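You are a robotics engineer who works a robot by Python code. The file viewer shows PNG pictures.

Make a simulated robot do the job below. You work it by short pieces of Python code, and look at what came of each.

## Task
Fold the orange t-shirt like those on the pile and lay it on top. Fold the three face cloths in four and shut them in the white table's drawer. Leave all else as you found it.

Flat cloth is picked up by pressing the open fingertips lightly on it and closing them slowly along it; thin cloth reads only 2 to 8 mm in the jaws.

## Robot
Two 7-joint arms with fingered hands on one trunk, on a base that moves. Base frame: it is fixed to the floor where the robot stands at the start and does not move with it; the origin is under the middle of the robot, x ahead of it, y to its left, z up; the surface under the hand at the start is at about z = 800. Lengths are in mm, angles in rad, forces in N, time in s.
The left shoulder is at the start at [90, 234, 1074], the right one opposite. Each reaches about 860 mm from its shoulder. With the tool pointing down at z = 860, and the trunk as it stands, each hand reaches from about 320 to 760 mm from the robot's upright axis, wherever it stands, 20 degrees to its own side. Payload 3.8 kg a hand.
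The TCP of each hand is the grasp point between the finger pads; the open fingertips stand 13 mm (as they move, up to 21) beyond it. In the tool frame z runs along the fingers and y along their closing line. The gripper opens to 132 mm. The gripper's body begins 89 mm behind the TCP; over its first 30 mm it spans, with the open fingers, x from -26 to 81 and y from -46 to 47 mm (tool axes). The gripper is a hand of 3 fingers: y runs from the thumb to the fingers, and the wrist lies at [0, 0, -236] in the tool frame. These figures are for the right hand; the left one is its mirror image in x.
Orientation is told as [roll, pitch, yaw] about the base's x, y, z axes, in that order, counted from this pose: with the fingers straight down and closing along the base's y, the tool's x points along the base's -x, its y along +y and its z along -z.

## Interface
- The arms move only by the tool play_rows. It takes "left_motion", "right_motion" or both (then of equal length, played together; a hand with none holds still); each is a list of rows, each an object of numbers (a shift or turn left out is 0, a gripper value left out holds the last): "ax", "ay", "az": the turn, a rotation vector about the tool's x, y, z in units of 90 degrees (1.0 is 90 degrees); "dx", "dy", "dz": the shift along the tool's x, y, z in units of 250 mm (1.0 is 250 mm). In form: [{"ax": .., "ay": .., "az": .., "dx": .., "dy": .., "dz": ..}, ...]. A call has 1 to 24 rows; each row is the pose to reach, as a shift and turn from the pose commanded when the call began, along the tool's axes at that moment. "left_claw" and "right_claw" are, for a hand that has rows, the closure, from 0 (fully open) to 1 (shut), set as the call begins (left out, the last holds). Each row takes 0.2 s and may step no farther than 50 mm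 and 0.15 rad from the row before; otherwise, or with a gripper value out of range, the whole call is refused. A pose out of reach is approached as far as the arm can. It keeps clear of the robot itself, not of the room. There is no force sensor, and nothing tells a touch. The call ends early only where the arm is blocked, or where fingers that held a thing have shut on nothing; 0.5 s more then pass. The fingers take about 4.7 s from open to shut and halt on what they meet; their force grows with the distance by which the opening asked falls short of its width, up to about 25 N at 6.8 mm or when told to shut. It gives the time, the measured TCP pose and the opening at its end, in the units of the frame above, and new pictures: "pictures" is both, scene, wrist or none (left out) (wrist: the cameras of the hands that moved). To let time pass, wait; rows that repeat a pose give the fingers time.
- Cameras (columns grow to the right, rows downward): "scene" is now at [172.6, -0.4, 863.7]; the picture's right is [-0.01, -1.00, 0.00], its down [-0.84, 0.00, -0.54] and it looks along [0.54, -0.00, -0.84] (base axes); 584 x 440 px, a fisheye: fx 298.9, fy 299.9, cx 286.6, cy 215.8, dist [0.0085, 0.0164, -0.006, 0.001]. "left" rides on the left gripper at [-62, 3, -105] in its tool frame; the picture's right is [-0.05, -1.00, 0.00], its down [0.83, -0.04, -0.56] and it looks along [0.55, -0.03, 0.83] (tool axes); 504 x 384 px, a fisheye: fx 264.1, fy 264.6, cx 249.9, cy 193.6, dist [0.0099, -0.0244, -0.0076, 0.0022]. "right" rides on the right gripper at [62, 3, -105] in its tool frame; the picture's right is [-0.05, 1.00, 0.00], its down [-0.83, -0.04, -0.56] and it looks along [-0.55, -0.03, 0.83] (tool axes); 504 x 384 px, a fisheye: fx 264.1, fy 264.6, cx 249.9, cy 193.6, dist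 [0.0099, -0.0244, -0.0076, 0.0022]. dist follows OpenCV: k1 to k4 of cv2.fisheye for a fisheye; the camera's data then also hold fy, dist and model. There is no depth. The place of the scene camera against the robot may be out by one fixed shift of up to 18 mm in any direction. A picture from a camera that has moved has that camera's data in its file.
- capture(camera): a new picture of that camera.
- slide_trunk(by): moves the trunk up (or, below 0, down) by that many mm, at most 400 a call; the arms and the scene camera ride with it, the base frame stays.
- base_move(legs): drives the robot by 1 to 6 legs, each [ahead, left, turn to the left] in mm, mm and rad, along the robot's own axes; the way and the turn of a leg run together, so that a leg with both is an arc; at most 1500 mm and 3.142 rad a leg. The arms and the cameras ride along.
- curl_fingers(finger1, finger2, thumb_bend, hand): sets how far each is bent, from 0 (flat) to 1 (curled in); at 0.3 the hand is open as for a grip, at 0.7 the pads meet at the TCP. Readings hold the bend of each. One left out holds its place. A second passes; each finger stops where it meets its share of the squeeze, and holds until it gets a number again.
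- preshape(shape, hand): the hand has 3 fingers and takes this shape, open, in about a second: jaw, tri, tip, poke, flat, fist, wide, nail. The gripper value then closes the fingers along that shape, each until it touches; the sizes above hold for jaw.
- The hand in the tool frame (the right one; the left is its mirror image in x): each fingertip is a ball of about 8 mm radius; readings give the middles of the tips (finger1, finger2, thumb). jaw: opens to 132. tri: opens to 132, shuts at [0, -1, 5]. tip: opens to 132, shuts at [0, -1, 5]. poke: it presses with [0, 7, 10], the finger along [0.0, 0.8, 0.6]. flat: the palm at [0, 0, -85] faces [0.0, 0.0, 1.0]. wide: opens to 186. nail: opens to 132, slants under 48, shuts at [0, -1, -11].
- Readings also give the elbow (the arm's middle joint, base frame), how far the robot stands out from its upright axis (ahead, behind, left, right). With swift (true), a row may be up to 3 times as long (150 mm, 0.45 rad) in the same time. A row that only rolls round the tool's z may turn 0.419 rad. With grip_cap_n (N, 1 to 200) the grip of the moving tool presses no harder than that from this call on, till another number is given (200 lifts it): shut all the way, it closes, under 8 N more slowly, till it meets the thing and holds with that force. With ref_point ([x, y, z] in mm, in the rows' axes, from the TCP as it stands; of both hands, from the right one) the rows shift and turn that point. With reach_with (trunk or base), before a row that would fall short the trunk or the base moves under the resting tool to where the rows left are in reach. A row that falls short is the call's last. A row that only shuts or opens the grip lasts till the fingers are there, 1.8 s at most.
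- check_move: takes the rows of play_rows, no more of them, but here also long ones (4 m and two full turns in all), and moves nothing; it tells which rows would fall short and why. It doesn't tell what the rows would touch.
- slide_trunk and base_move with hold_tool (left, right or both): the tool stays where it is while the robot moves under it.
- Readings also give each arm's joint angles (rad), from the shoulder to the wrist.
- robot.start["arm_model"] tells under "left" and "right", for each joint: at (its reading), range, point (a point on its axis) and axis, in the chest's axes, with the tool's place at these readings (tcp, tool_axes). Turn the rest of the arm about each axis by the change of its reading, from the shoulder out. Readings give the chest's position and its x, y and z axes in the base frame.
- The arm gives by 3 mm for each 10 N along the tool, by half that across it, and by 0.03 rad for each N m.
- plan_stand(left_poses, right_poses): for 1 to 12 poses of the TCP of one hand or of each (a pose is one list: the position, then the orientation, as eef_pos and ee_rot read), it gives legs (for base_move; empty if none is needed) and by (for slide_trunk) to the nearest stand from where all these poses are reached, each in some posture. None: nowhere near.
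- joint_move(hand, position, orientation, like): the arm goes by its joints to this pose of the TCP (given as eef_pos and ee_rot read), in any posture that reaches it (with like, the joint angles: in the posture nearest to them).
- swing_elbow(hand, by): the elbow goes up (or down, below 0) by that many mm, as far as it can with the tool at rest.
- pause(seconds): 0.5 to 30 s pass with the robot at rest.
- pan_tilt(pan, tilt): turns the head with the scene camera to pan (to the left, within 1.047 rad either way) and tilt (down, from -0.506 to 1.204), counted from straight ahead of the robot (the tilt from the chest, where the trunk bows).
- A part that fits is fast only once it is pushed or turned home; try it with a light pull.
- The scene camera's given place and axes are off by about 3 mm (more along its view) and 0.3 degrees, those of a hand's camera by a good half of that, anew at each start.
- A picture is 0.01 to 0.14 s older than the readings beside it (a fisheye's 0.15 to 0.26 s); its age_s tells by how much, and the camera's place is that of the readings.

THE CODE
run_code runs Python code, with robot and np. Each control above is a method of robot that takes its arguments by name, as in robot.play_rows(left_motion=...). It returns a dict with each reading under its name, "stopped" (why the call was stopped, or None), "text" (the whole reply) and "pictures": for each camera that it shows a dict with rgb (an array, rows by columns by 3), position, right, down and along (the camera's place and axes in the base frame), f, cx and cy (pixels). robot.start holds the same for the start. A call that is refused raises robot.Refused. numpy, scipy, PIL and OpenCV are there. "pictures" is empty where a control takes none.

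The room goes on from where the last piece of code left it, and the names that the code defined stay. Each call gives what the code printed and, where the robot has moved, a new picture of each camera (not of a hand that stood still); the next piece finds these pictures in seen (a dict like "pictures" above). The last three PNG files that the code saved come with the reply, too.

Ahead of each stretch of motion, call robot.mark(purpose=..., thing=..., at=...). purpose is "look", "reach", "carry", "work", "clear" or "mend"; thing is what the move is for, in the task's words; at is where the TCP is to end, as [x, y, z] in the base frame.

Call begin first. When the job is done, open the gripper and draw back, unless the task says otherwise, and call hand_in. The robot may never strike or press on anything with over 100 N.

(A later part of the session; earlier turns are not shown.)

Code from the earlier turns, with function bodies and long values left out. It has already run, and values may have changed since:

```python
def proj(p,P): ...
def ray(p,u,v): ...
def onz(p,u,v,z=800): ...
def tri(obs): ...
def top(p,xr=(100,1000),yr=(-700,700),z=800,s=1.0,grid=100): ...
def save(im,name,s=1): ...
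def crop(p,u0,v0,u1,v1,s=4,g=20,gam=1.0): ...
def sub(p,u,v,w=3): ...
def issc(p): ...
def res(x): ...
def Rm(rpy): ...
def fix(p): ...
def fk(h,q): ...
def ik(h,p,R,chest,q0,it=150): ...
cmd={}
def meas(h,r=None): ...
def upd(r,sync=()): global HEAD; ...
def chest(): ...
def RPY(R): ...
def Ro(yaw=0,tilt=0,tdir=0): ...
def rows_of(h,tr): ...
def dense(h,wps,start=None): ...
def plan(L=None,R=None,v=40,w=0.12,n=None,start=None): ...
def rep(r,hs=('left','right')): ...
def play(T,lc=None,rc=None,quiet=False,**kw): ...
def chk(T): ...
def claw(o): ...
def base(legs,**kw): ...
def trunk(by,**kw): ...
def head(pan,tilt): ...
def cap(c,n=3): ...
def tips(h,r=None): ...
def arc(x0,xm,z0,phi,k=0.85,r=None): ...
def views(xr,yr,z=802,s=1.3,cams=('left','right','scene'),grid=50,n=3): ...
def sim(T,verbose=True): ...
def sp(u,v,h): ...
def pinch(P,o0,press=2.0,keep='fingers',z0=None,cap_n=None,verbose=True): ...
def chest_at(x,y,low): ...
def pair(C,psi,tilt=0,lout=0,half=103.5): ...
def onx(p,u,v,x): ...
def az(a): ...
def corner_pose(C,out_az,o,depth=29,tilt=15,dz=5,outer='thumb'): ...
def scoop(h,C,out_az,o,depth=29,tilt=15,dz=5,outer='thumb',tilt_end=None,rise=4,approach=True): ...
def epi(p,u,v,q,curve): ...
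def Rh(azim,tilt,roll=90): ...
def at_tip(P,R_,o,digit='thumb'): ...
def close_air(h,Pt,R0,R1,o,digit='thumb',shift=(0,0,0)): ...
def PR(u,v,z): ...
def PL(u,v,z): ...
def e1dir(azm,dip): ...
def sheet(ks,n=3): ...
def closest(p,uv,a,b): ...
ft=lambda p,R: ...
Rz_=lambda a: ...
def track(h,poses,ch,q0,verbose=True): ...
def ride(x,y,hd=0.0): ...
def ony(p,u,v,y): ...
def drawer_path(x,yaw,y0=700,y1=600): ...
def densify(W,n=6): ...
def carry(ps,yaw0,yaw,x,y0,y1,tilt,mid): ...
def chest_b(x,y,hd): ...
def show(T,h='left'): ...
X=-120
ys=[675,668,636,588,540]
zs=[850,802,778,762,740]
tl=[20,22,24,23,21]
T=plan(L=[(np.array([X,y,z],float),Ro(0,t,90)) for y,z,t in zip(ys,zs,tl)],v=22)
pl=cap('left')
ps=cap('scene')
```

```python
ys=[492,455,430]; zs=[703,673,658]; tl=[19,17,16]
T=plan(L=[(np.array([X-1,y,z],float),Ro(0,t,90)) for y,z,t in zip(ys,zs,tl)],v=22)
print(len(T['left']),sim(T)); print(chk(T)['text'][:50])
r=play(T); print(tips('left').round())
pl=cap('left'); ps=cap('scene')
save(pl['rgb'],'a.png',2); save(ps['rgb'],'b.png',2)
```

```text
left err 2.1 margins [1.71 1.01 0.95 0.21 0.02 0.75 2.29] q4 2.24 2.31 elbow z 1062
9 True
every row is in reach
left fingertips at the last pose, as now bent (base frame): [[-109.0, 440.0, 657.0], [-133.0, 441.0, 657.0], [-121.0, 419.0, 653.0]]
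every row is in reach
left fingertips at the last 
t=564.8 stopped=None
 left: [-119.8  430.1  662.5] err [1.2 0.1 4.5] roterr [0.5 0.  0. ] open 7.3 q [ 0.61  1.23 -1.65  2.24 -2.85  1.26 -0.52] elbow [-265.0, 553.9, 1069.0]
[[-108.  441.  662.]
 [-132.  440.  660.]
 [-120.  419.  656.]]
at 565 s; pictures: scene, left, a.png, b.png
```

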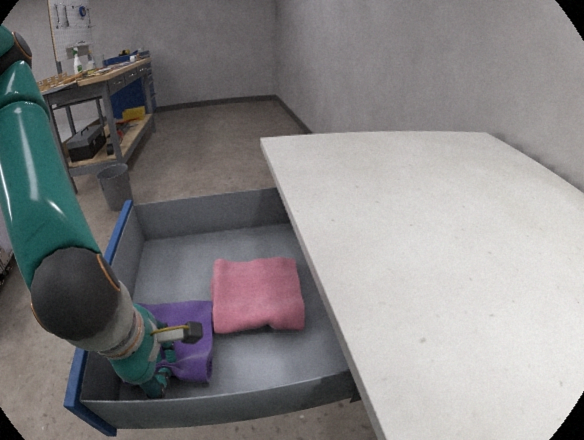

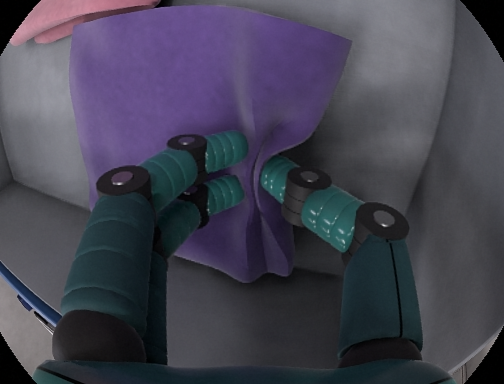

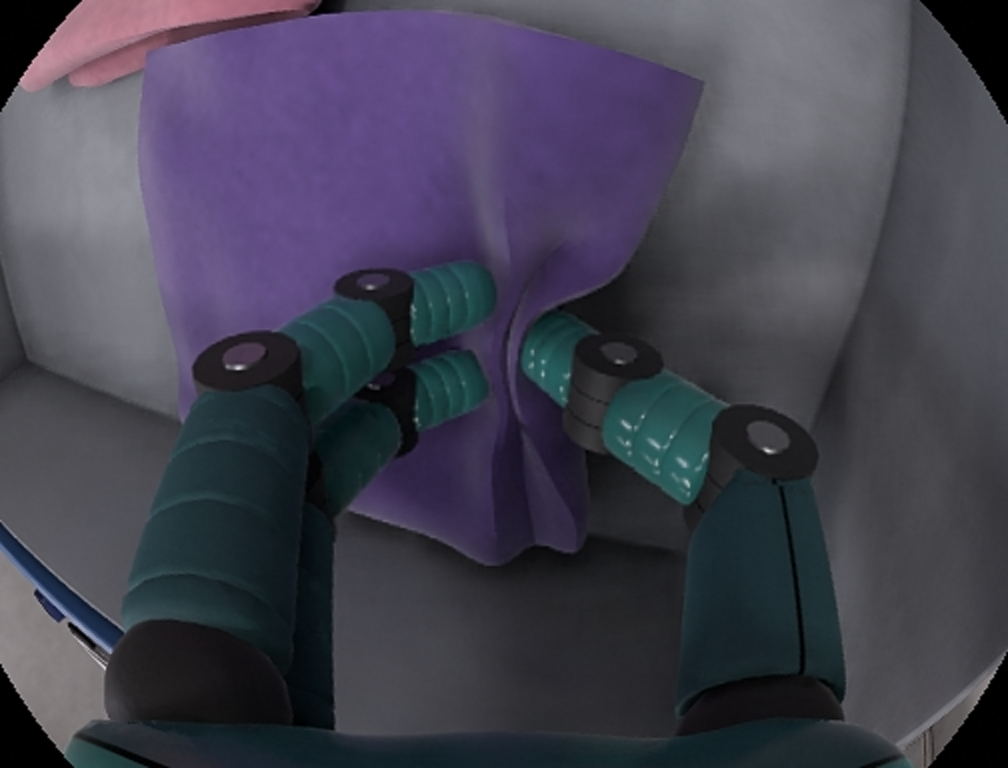

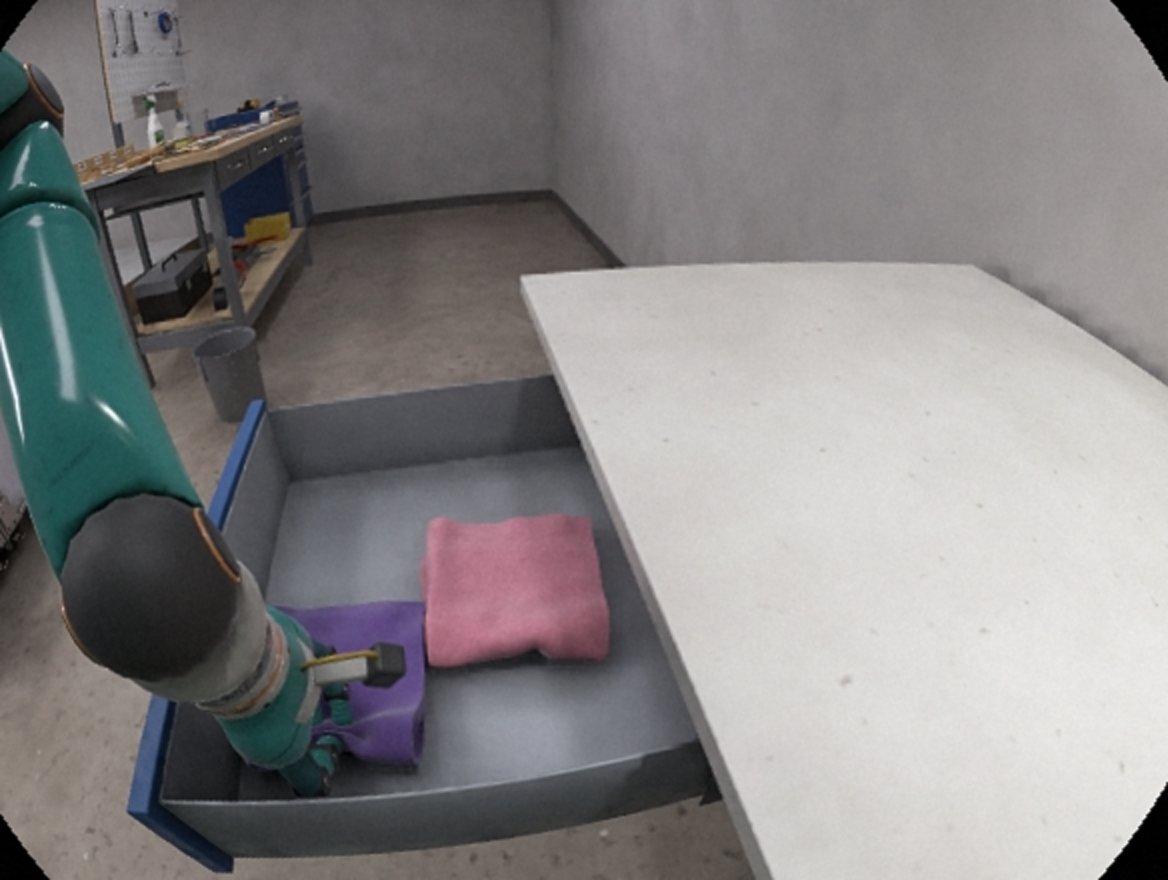

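```python
robot.mark(purpose='clear',thing='purple face cloth',at=[-110,470,800])
R1=cmd['left'][1]
tr=[(np.array([X-1,430+dy,658+dz],float),R1) for dy,dz in [(0,4),(1,7),(3,9),(5,10),(6,11),(6,12)]]
r=play({'left':tr},lc=claw(30))
pl=cap('left'); save(pl['rgb'],'a.png',2)
print(meas('right'))
```

```text
t=566.3 stopped=None
 left: [-120.4  435.9  670.7] err [ 0.6 -0.1  0.7] roterr [ 0.1 -0.  -0.1] open 29.7 q [ 0.63  1.26 -1.65  2.26 -2.83  1.24 -0.54] elbow [-268.0, 557.0, 1078.9]
(array([ 439.5, -181. , 1001. ]), array([[-0.861,  0.505,  0.068],
       [ 0.507,  0.862,  0.013],
       [-0.052,  0.046, -0.998]]))
at 566 s; pictures: scene, left, a.png
```

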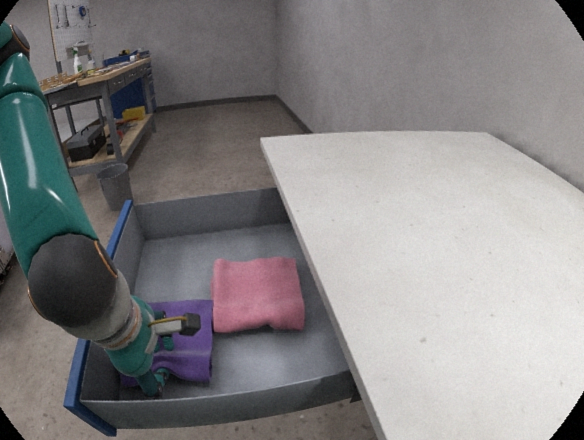

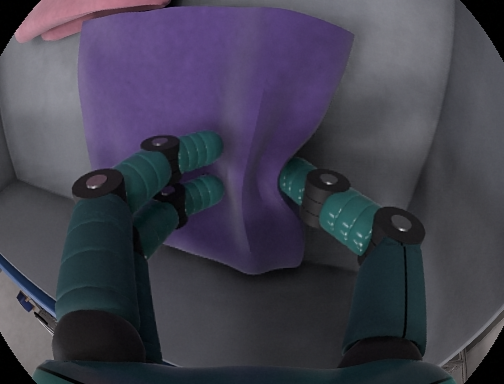

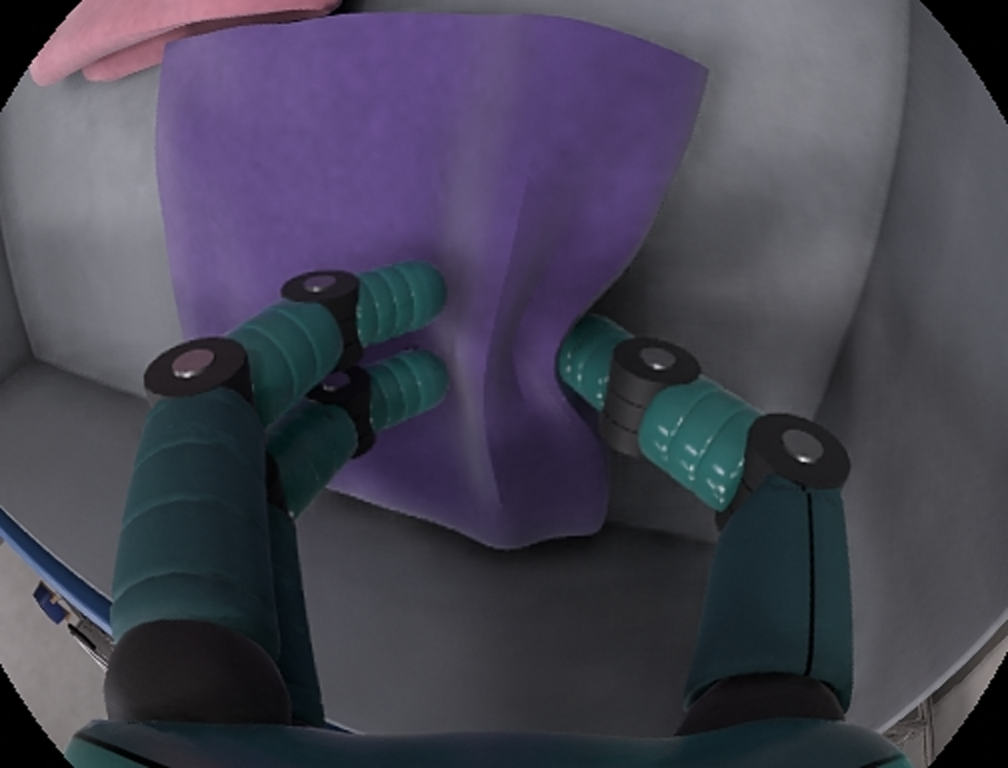

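```python
W=[(np.array([-121,430,702.]),Ro(0,14,90)),(np.array([-95,480,780.]),Ro(0,6,90)),(np.array([-10,510,870.]),Ro(0,0,0)),(np.array([170,420,920.]),Ro(0)),(np.array([290,180,925.]),Ro(5)),(np.array([275,-12,915.]),Ro(10))]
T=plan(L=W,v=40)
print(len(T['left']),sim(T)); chk(T); show(T)
T3=plan(L=W+[(np.array([268,-16,816.]),Ro(10))],v=40); print(sim(T3)); chk(T3)
```

```text
left err 0.2 margins [1.19 0.24 0.92 0.1  0.05 0.52 1.78] q4 1.2 2.42 elbow z 1085
28 True
every row is in reach
left fingertips at the last pose, as now bent (base frame): [[283.0, 11.0, 911.0], [259.0, 7.0, 911.0], [279.0, -35.0, 912.0]]
[-121.  433.  679.] 0.1 [ 0.63  1.28 -1.64  2.29 -2.81  1.25 -0.54] [-270.  559. 1085.]
[-121.  430.  698.] 0.0 [ 0.66  1.32 -1.63  2.35 -2.78  1.25 -0.55] [-273.  563. 1099.]
[-119.  436.  722.] 0.1 [ 0.7   1.41 -1.62  2.41 -2.69  1.2  -0.6 ] [-280.  568. 1128.]
[-109.  459.  752.] 0.2 [ 0.8   1.54 -1.59  2.42 -2.49  1.08 -0.73] [-290.  570. 1171.]
[-95. 480. 780.] 0.2 [ 0.9   1.63 -1.56  2.39 -2.27  1.   -0.9 ] [-298.  568. 1204.]
[-76. 492. 810.] 0.1 [ 0.99  1.68 -1.53  2.37 -2.07  1.01 -1.03] [-299.  566. 1223.]
[-50. 503. 839.] 0.1 [ 1.08  1.69 -1.48  2.33 -1.88  1.05 -1.14] [-293.  566. 1234.]
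[-22. 509. 863.] 0.0 [ 1.16  1.66 -1.44  2.26 -1.73  1.11 -1.21] [-280.  569. 1236.]
[  7. 508. 878.] 0.0 [ 1.22  1.59 -1.41  2.2  -1.66  1.17 -1.22] [-260.  574. 1232.]
[ 40. 499. 890.] 0.0 [ 1.27  1.5  -1.38  2.16 -1.63  1.24 -1.18] [-231.  579. 1225.]
[ 76. 484. 902.] 0.0 [ 1.33  1.4  -1.36  2.1  -1.61  1.3  -1.12] [-196.  581. 1218.]
[111. 465. 910.] 0.0 [ 1.38  1.28 -1.35  2.04 -1.6   1.35 -1.07] [-158.  579. 1212.]
[143. 443. 917.] 0.0 [ 1.42  1.17 -1.35  1.98 -1.59  1.39 -1.01] [-121.  572. 1208.]
[169. 421. 920.] 0.0 [ 1.46  1.07 -1.35  1.92 -1.59  1.41 -0.97] [ -89.  563. 1204.]
[192. 397. 921.] 0.0 [ 1.49  0.98 -1.35  1.87 -1.59  1.43 -0.91] [ -61.  551. 1200.]
[215. 368. 922.] 0.0 [ 1.52  0.87 -1.35  1.81 -1.59  1.44 -0.85] [ -30.  535. 1197.]
[237. 335. 923.] 0.0 [ 1.55  0.76 -1.35  1.75 -1.59  1.46 -0.79] [  -0.  514. 1194.]
[256. 300. 924.] 0.0 [ 1.58  0.65 -1.36  1.68 -1.59  1.47 -0.73] [  28.  490. 1192.]
[273. 263. 924.] 0.0 [ 1.61  0.54 -1.36  1.61 -1.59  1.47 -0.67] [  52.  463. 1190.]
[284. 226. 925.] 0.0 [ 1.63  0.44 -1.36  1.55 -1.59  1.48 -0.62] [  73.  436. 1189.]
[290. 190. 925.] 0.0 [ 1.66  0.35 -1.36  1.51 -1.59  1.48 -0.56] [  88.  409. 1188.]
[290. 155. 925.] 0.0 [ 1.68  0.27 -1.36  1.47 -1.59  1.48 -0.49] [ 100.  384. 1188.]
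[289. 119. 924.] 0.0 [ 1.7   0.18 -1.36  1.43 -1.59  1.48 -0.43] [ 110.  357. 1186.]
[288.  82. 922.] 0.0 [ 1.72  0.09 -1.36  1.37 -1.6   1.48 -0.37] [ 118.  327. 1185.]
[285.  45. 919.] 0.1 [ 1.74 -0.01 -1.35  1.31 -1.6   1.48 -0.32] [ 124.  296. 1183.]
[281.  17. 917.] 0.0 [ 1.76 -0.08 -1.35  1.25 -1.6   1.48 -0.29] [ 126.  271. 1182.]
[277.  -2. 916.] 0.0 [ 1.78 -0.13 -1.35  1.22 -1.6   1.48 -0.26] [ 126.  254. 1181.]
[275. -12. 915.] 0.2 [ 1.78 -0.16 -1.35  1.2  -1.6   1.48 -0.25] [ 126.  246. 1180.]
left err 0.2 margins [1.19 0.16 0.92 0.1  0.05 0.52 1.78] q4 1.1 2.42 elbow z 1085
True
every row is in reach
left fingertips at the last pose, as now bent (base frame): [[276.0, 7.0, 812.0], [252.0, 3.0, 812.0], [272.0, -39.0, 813.0]]
at 566 s; pictures: scene
```

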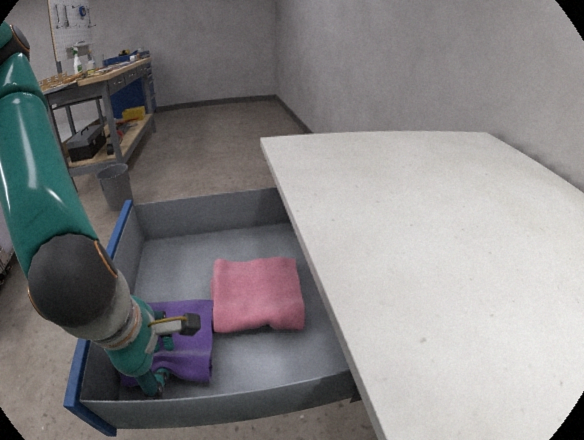

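```python
tr=T['left']
r=play({'left':tr[:6]},quiet=True,pictures='wrist')
pk2=fix(r['pictures']['left'])
robot.mark(purpose='reach',thing='green face cloth',at=[275,-12,915])
r=play({'left':tr[6:]},lc=claw(56))
pl=cap('left'); ps=cap('scene'); pr=cap('right')
save(pk2['rgb'],'a_p.png',2)
save(top(ps,xr=(-230,160),yr=(320,790),z=650,s=1.8,grid=50),'b.png')
save(top(pl,xr=(140,420),yr=(-210,180),z=803,s=2.4,grid=50),'c.png')
```

```text
t=573.4 stopped=None
 left: [274.7 -11.8 916. ] err [-0.3  0.2  1. ] roterr [0.2 0.  0.1] open 55.4 q [ 1.79 -0.16 -1.35  1.2  -1.59  1.48 -0.25] elbow [125.9, 245.0, 1181.9]
at 573 s; pictures: scene, left, a_p.png, b.png, c.png
```

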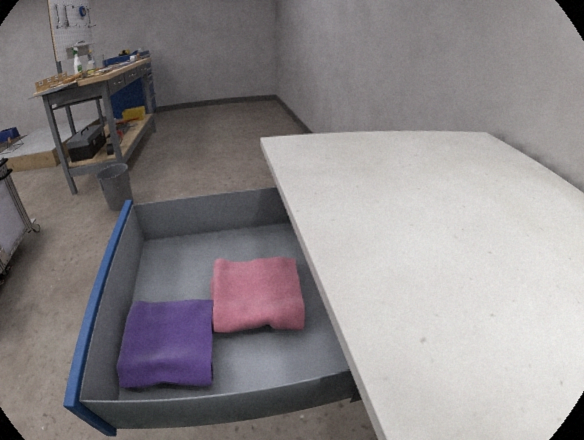

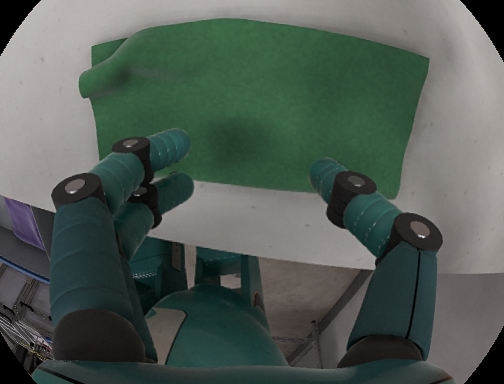

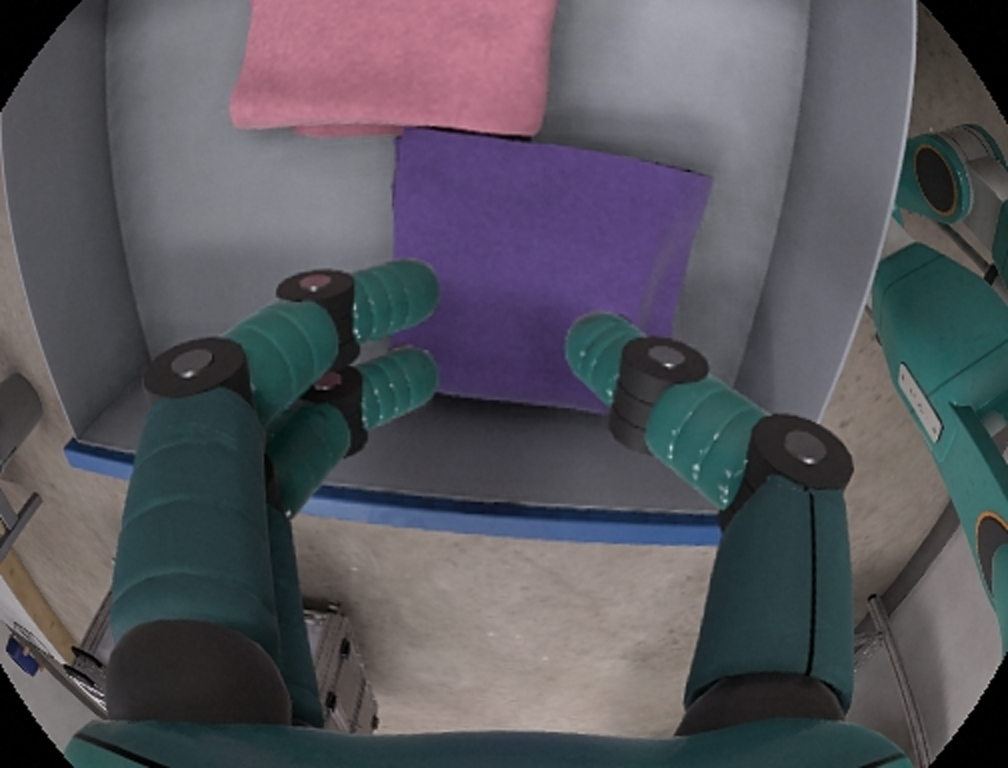

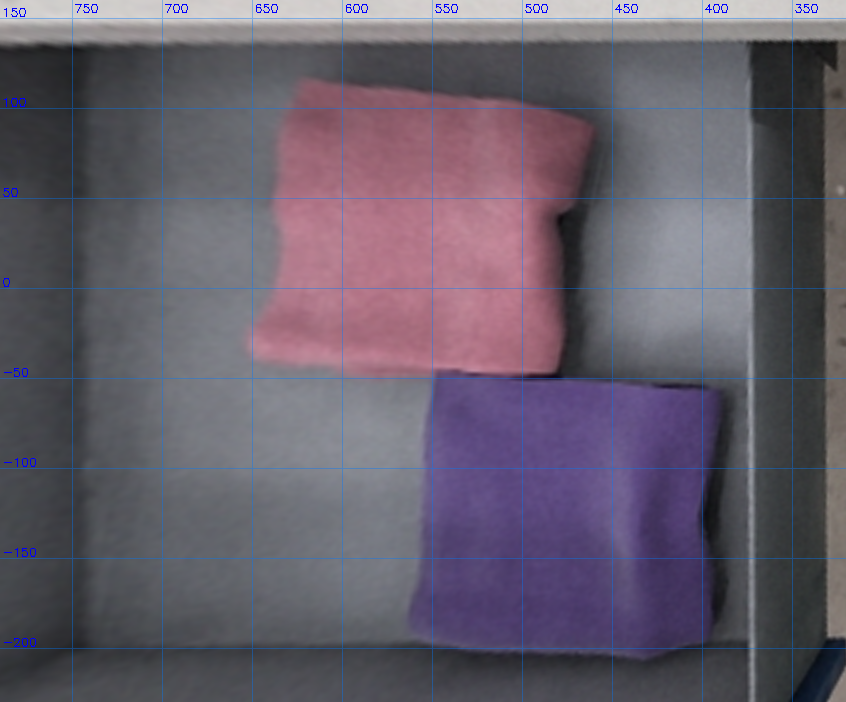

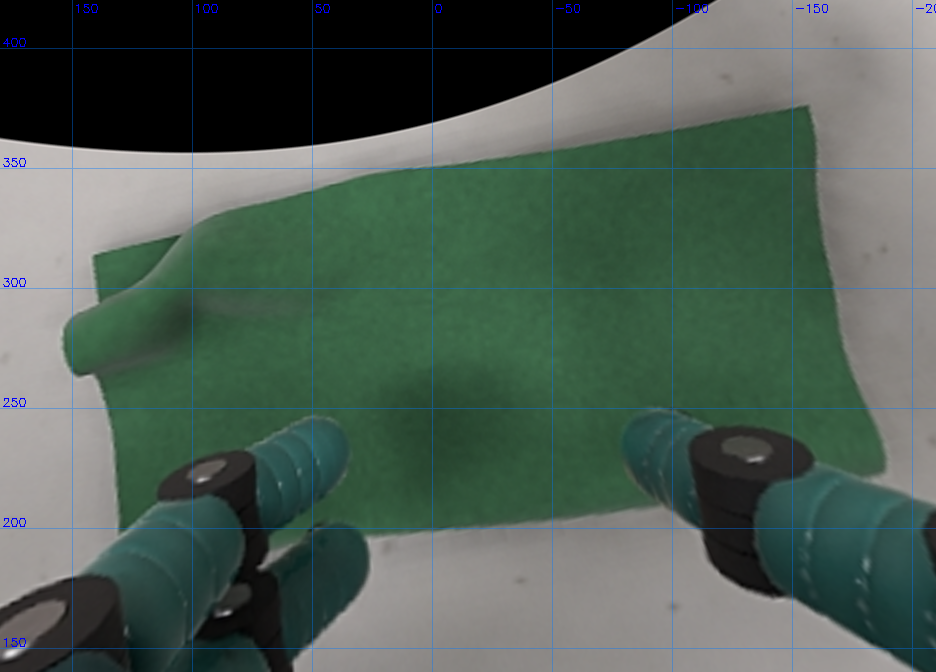

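```python
robot.mark(purpose='reach',thing='green face cloth',at=[271,-14,816])
Rg=Ro(8)
r=play(plan(L=[(np.array([271,-14,832.]),Rg)],v=30),quiet=True)
r=pinch({'left':((271,-14,816),Rg)},56,press=3.5,keep=None)
pl=cap('left'); pr=cap('right'); save(pl['rgb'],'a.png',2); save(pr['rgb'],'b.png',2)
```

```text
pressed by {'left': np.float64(2.2999999999999545)} {'left': array([813.663, 813.935, 815.199])}
t=579.6 stopped=None
 left: [271.8 -14.6 819. ] err [ 0.8 -0.6  4.2] roterr [ 0.   0.  -0.2] open 8.4 q [ 1.64 -0.24 -1.51  1.09 -1.68  1.33 -0.32] elbow [118.2, 231.1, 1128.9]
left [[-12.4, 10.6, 4.8], [11.1, 11.4, 4.8], [0.1, -10.9, 2.8]]
at 580 s; pictures: scene, left, a.png, b.png
```

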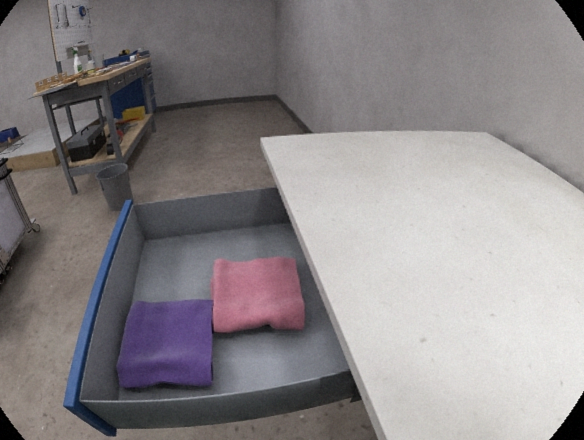

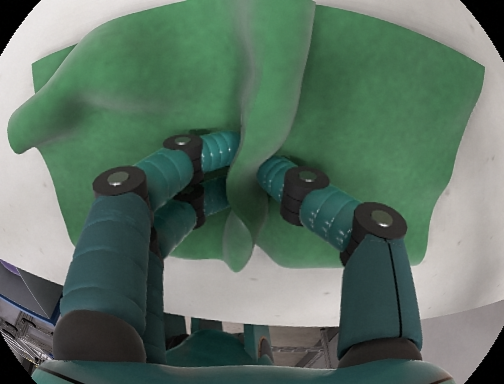

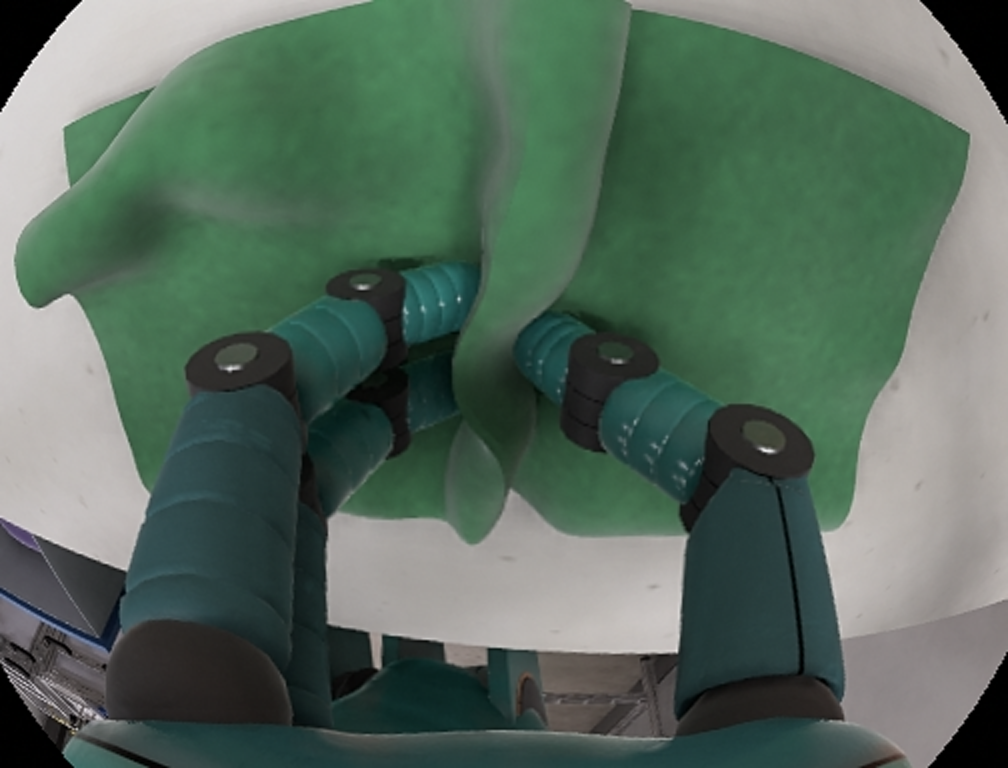

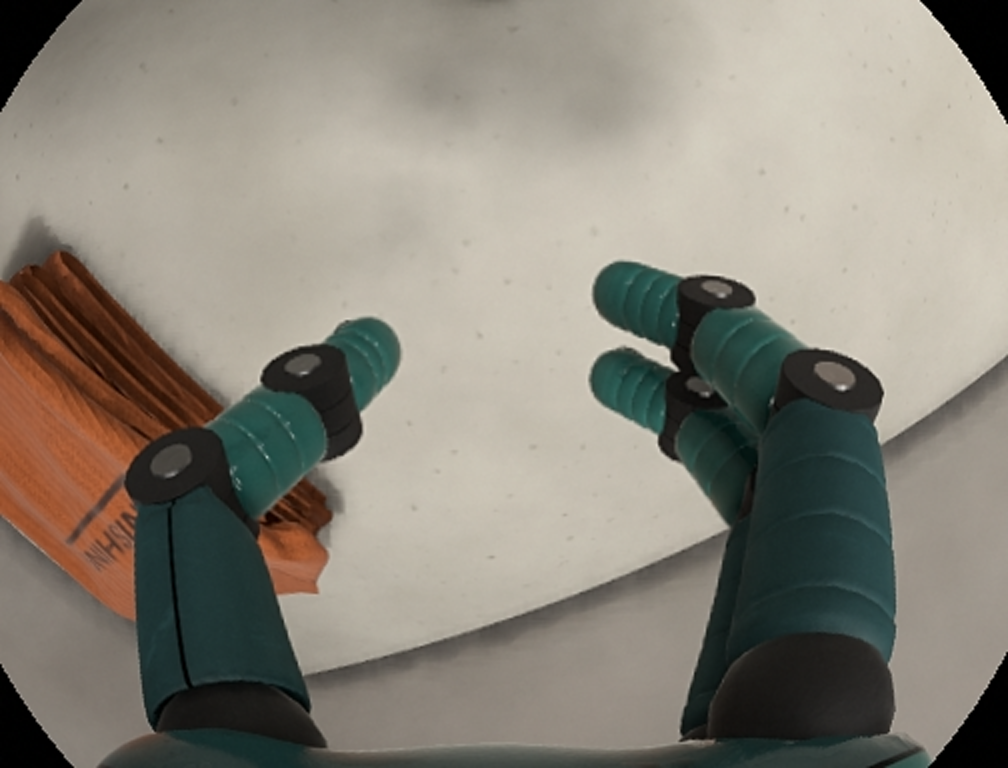

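```python
robot.mark(purpose='work',thing='green face cloth',at=[278,10,975])
T=plan(L=[(np.array([271,-14,900.]),Rg),(np.array([278,10,975.]),Ro(6))],v=28)
print(sim(T))
r=play(T)
pl=cap('left'); pr=cap('right'); save(pl['rgb'],'a.png',2); save(pr['rgb'],'b.png',2)
```

```text
left err 0.3 margins [1.1  0.17 1.06 1.07 1.19 0.46 2.67] q4 1.1 1.27 elbow z 1131
True
t=581.9 stopped=None
 left: [277.9   9.4 976.8] err [-0.1 -0.6  1.8] roterr [-0.2 -0.1  0.2] open 7.8 q [ 1.87 -0.05 -1.27  1.27 -1.51  1.54 -0.32] elbow [126.0, 268.0, 1217.9]
at 584 s; pictures: scene, left, a.png, b.png
```

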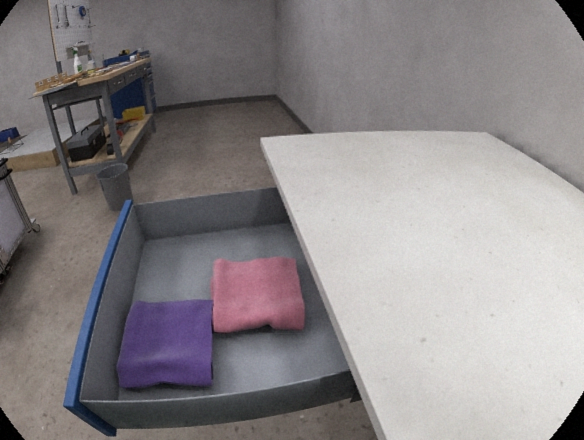

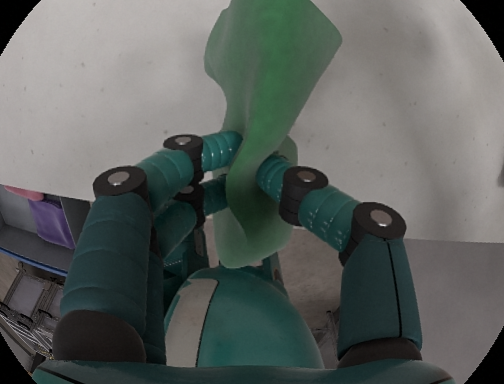

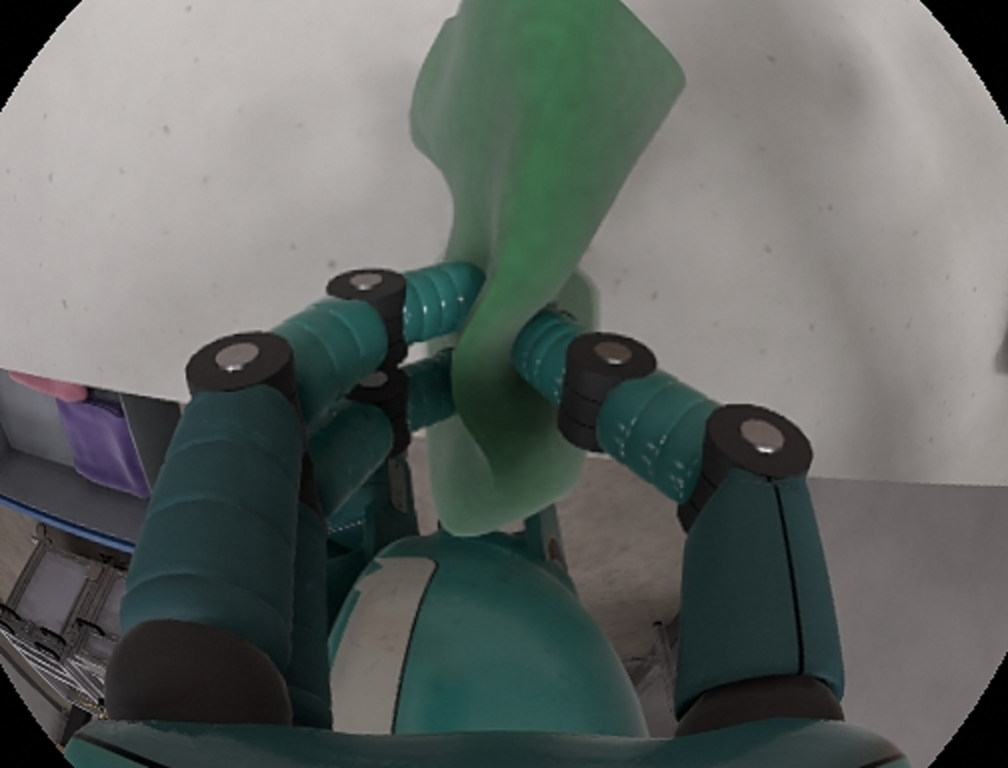

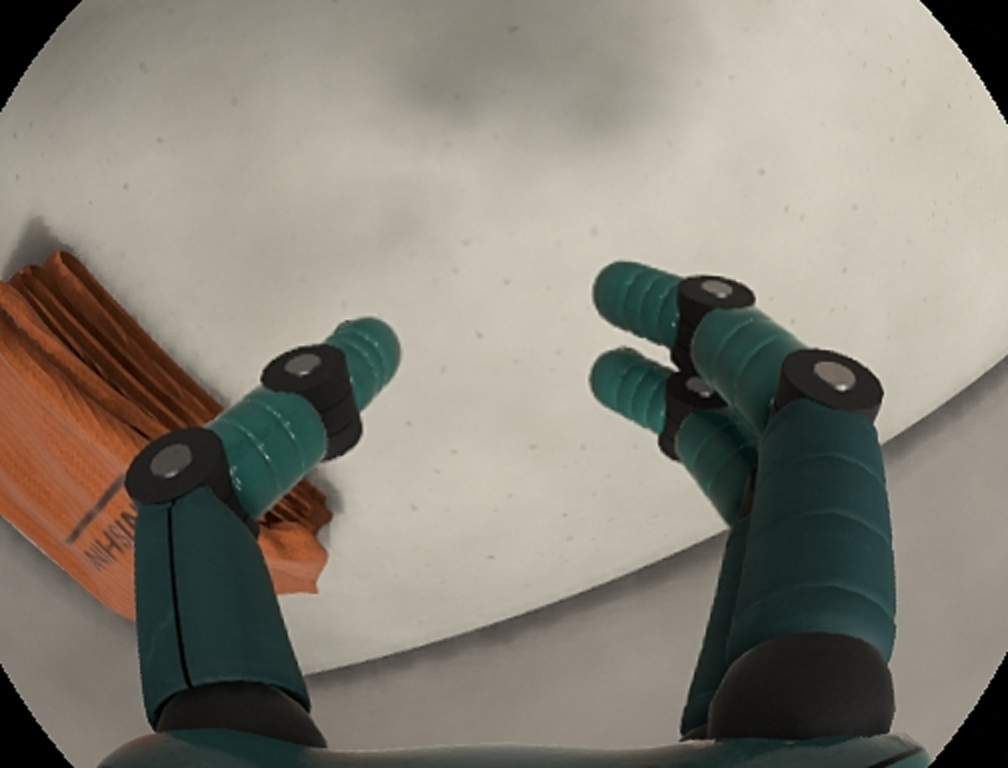

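```python
robot.mark(purpose='carry',thing='green face cloth',at=[-120,590,662])
T=plan(L=[(np.array([285,200,985.]),Ro(3)),(np.array([195,480,985.]),Ro(0,3,90)),(np.array([0,640,965.]),Ro(0,10,90)),(np.array([-116,690,905.]),Ro(0,18,90))],v=34)
print(sim(T),len(T['left']))
r=play(T)
pl=cap('left'); ps=cap('scene')
save(pl['rgb'],'a.png',2); save(ps['rgb'][80:300,60:300],'b.png',4)
```

```text
left err 0.2 margins [1.1  0.37 1.12 0.46 1.05 0.43 1.38] q4 1.28 2.05 elbow z 1217
True 31
t=590.8 stopped=None
 left: [-115.3  689.8  906.2] err [ 0.7 -0.2  1.2] roterr [-0.1 -0.1 -0.2] open 8.1 q [ 0.99  1.97 -1.36  2.05 -1.8   0.95 -1.61] elbow [-353.9, 527.0, 1288.1]
at 592 s; pictures: scene, left, a.png, b.png
```

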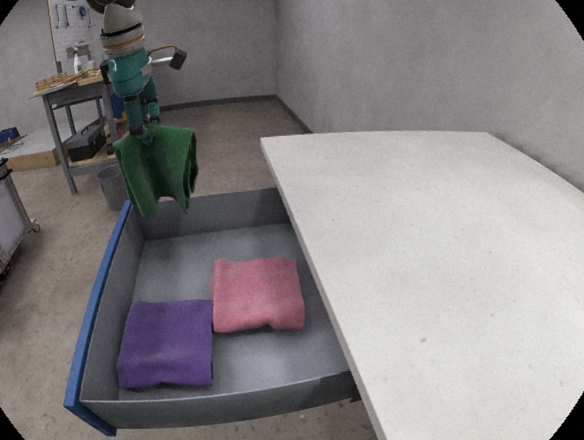

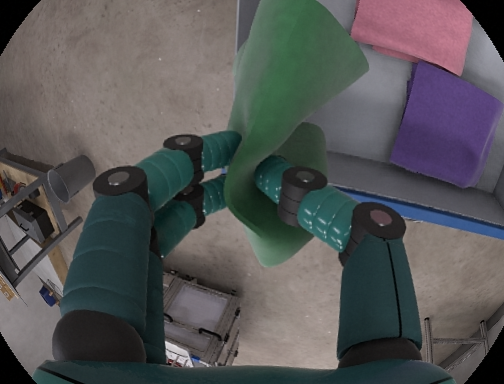

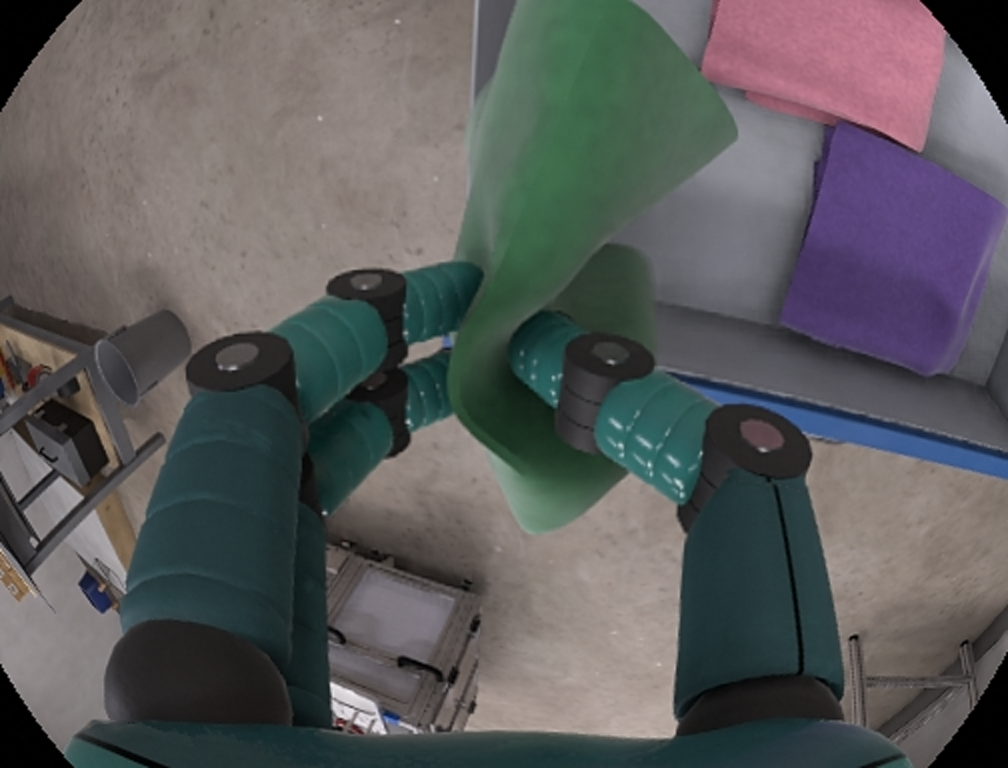

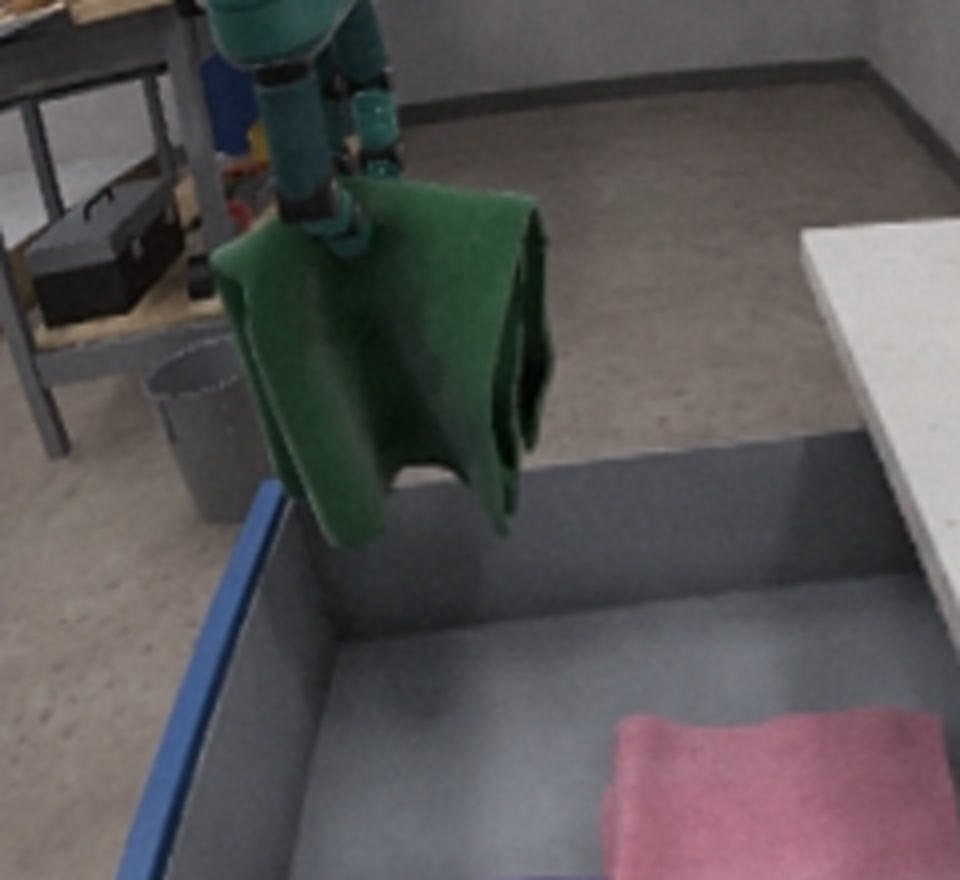

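```python
print(tri([(pl,625/2,248/2),(ps,146.5,216)]))
for y in (660,680,700,720,740):
    print(y,[ony(ps,60+u/4,80+v/4,y).round() for u,v in [(345,545),(503,530),(425,468),(530,445),(212,260),(537,202),(295,497)]])
print('far wall top',onz(pl,474/2,100/2,733).round())
print('purple end',onz(pl,781/2,322/2,650).round(),onz(pl,835/2,123/2,645).round())
save(crop(pl,215,0,375,180,5),'a.png')
```

```text
(array([-142.448,  672.524,  753.157]), [10.441890351758387, 10.441890351758394])
660 [array([-149.,  660.,  762.]), array([-75., 660., 760.]), array([-104.,  660.,  796.]), array([-56., 660., 800.]), array([-174.,  660.,  903.]), array([-38., 660., 907.]), array([-166.,  660.,  790.])]
680 [array([-156.,  680.,  750.]), array([-79., 680., 747.]), array([-109.,  680.,  785.]), array([-59., 680., 790.]), array([-182.,  680.,  897.]), array([-40., 680., 900.]), array([-173.,  680.,  779.])]
700 [array([-163.,  700.,  738.]), array([-83., 700., 735.]), array([-113.,  700.,  774.]), array([-62., 700., 779.]), array([-190.,  700.,  890.]), array([-42., 700., 894.]), array([-181.,  700.,  768.])]
720 [array([-170.,  720.,  725.]), array([-86., 720., 722.]), array([-118.,  720.,  763.]), array([-64., 720., 768.]), array([-198.,  720.,  884.]), array([-44., 720., 888.]), array([-189.,  720.,  757.])]
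740 [array([-177.,  740.,  713.]), array([-90., 740., 710.]), array([-123.,  740.,  752.]), array([-67., 740., 758.]), array([-206.,  740.,  878.]), array([-46., 740., 882.]), array([-196.,  740.,  746.])]
far wall top [-67. 763. 733.]
purple end [-193.  558.  650.] [-46. 551. 645.]
at 592 s; pictures: a.png
```

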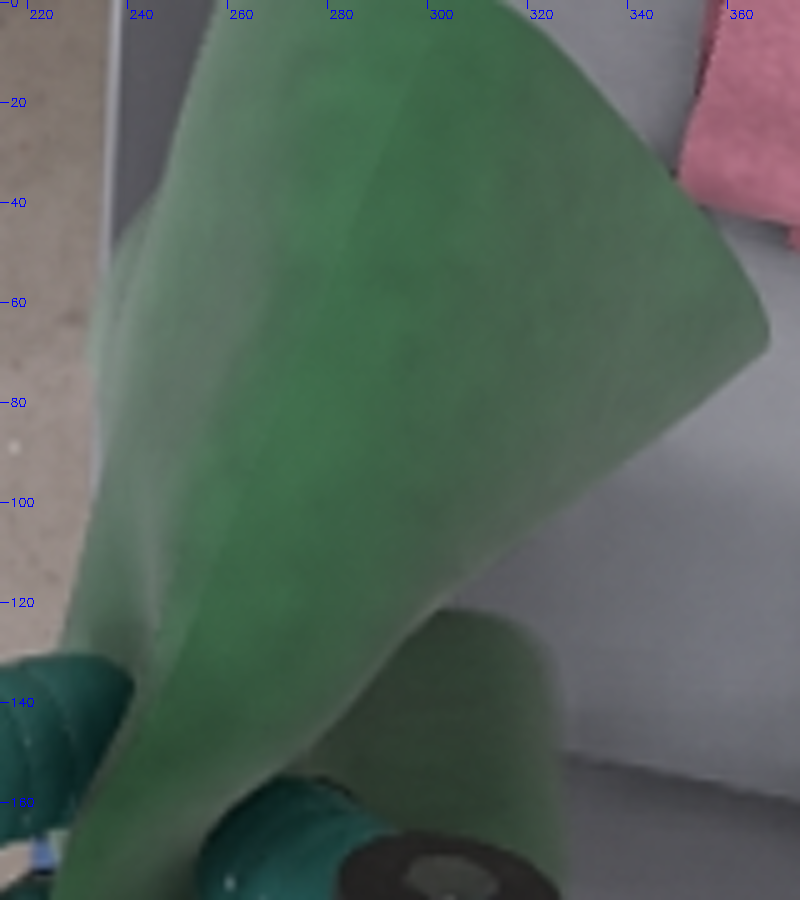

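```python
X=-122
ys=[700,738,738,690,645]; zs=[850,806,782,773,752]; tl=[20,22,24,24,23]
T=plan(L=[(np.array([X,y,z],float),Ro(0,t,90)) for y,z,t in zip(ys,zs,tl)],v=20)
print(len(T['left']),sim(T)); chk(T)
r=play(T)
pl=cap('left'); ps=cap('scene')
save(pl['rgb'],'a.png',2); save(ps['rgb'][140:360,60:300],'b.png',4)
```

```text
left err 0.2 margins [1.89 0.61 1.08 0.47 0.39 1.07 1.41] q4 1.79 2.05 elbow z 1199
15 True
every row is in reach
left fingertips at the last pose, as now bent (base frame): [[-110.0, 657.0, 753.0], [-134.0, 657.0, 753.0], [-122.0, 637.0, 746.0]]
t=595.5 stopped=None
 left: [-122.2  644.5  752.9] err [-0.2 -0.5  0.9] roterr [ 0.1  0.2 -0.1] open 8.1 q [ 0.77  1.68 -1.5   2.06 -2.48  0.88 -1.  ] elbow [-312.0, 564.0, 1200.9]
at 595 s; pictures: scene, left, a.png, b.png
```

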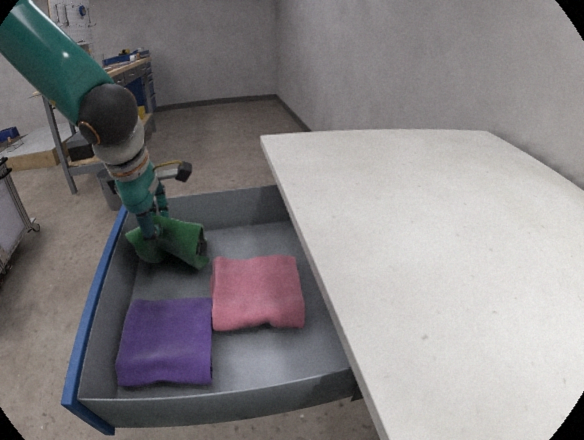

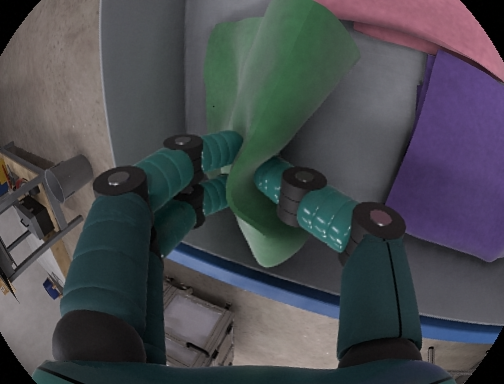

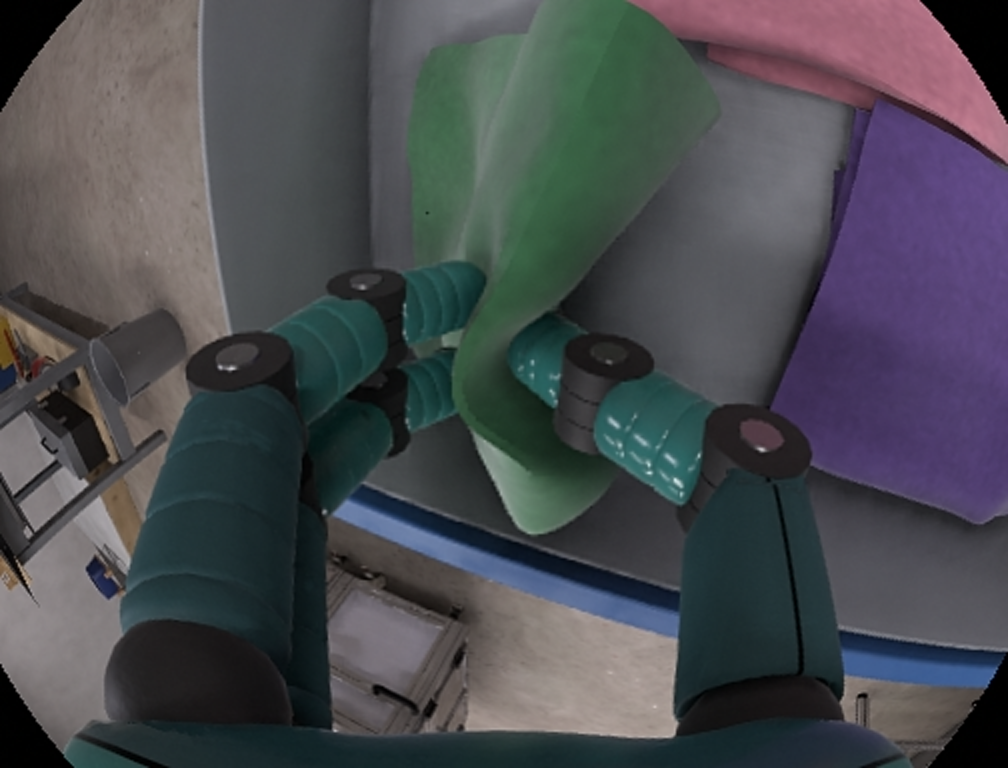

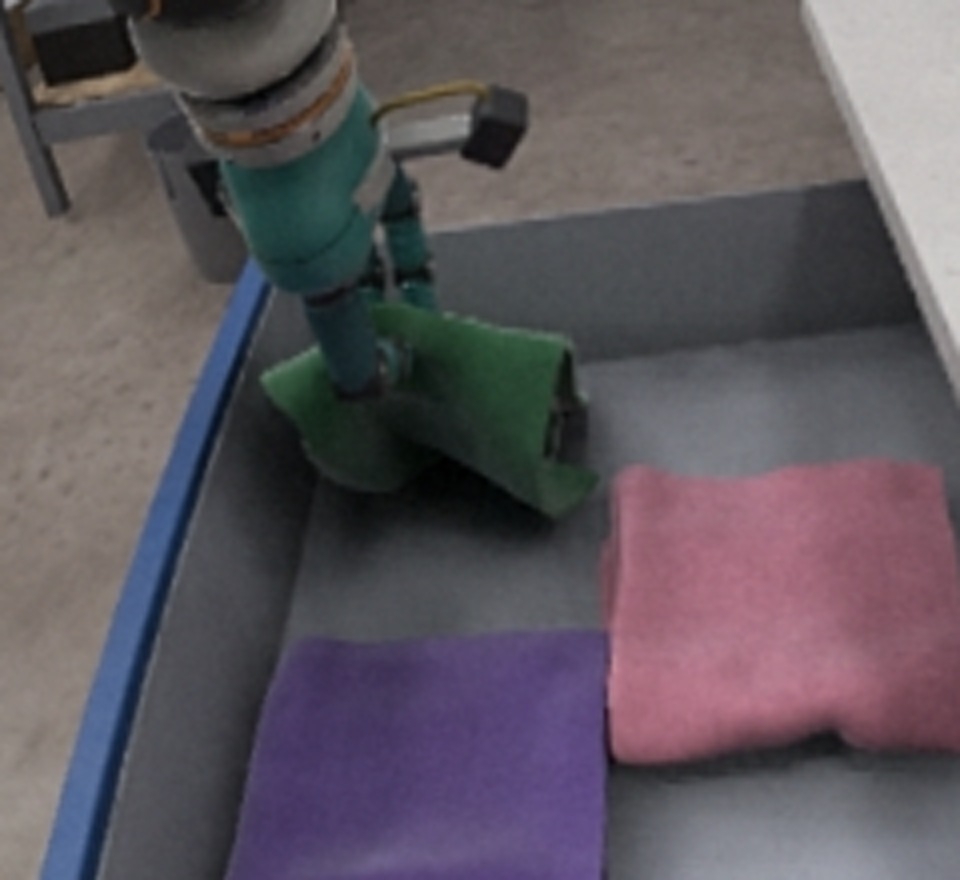

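```python
print(tri([(pl,720/2,110/2),(ps,60+553/4,140+517/4)]))
print(tri([(pl,540/2,533/2),(ps,60+262/4,140+381/4)]))
for z in (640,660,680,700): print(z,[onz(ps,60+u/4,140+v/4,z).round() for u,v in [(553,517),(597,482),(385,492),(590,420)]])
print([onz(pl,u/2,v/2,640).round() for u,v in [(432,48),(410,140),(415,250),(370,100)]])
save(crop(ps,110,195,230,285,8,gam=0.7),'a.png'); save(crop(pl,190,0,380,180,5,gam=0.9),'b.png')
```

```text
(array([-64.927, 606.832, 664.803]), [2.3235182239089713, 2.3235182239089966])
(array([-189.102,  632.012,  741.362]), [0.29572410729393217, 0.29572410729384135])
640 [array([-72., 633., 640.]), array([-50., 655., 640.]), array([-162.,  666.,  640.]), array([-53., 704., 640.])]
660 [array([-68., 612., 660.]), array([-47., 632., 660.]), array([-153.,  643.,  660.]), array([-50., 679., 660.])]
680 [array([-64., 590., 680.]), array([-44., 609., 680.]), array([-145.,  620.,  680.]), array([-47., 654., 680.])]
700 [array([-60., 569., 700.]), array([-41., 587., 700.]), array([-136.,  596.,  700.]), array([-44., 629., 700.])]
[array([-48., 729., 640.]), array([-91., 739., 640.]), array([-146.,  737.,  640.]), array([-72., 762., 640.])]
at 595 s; pictures: a.png, b.png
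```

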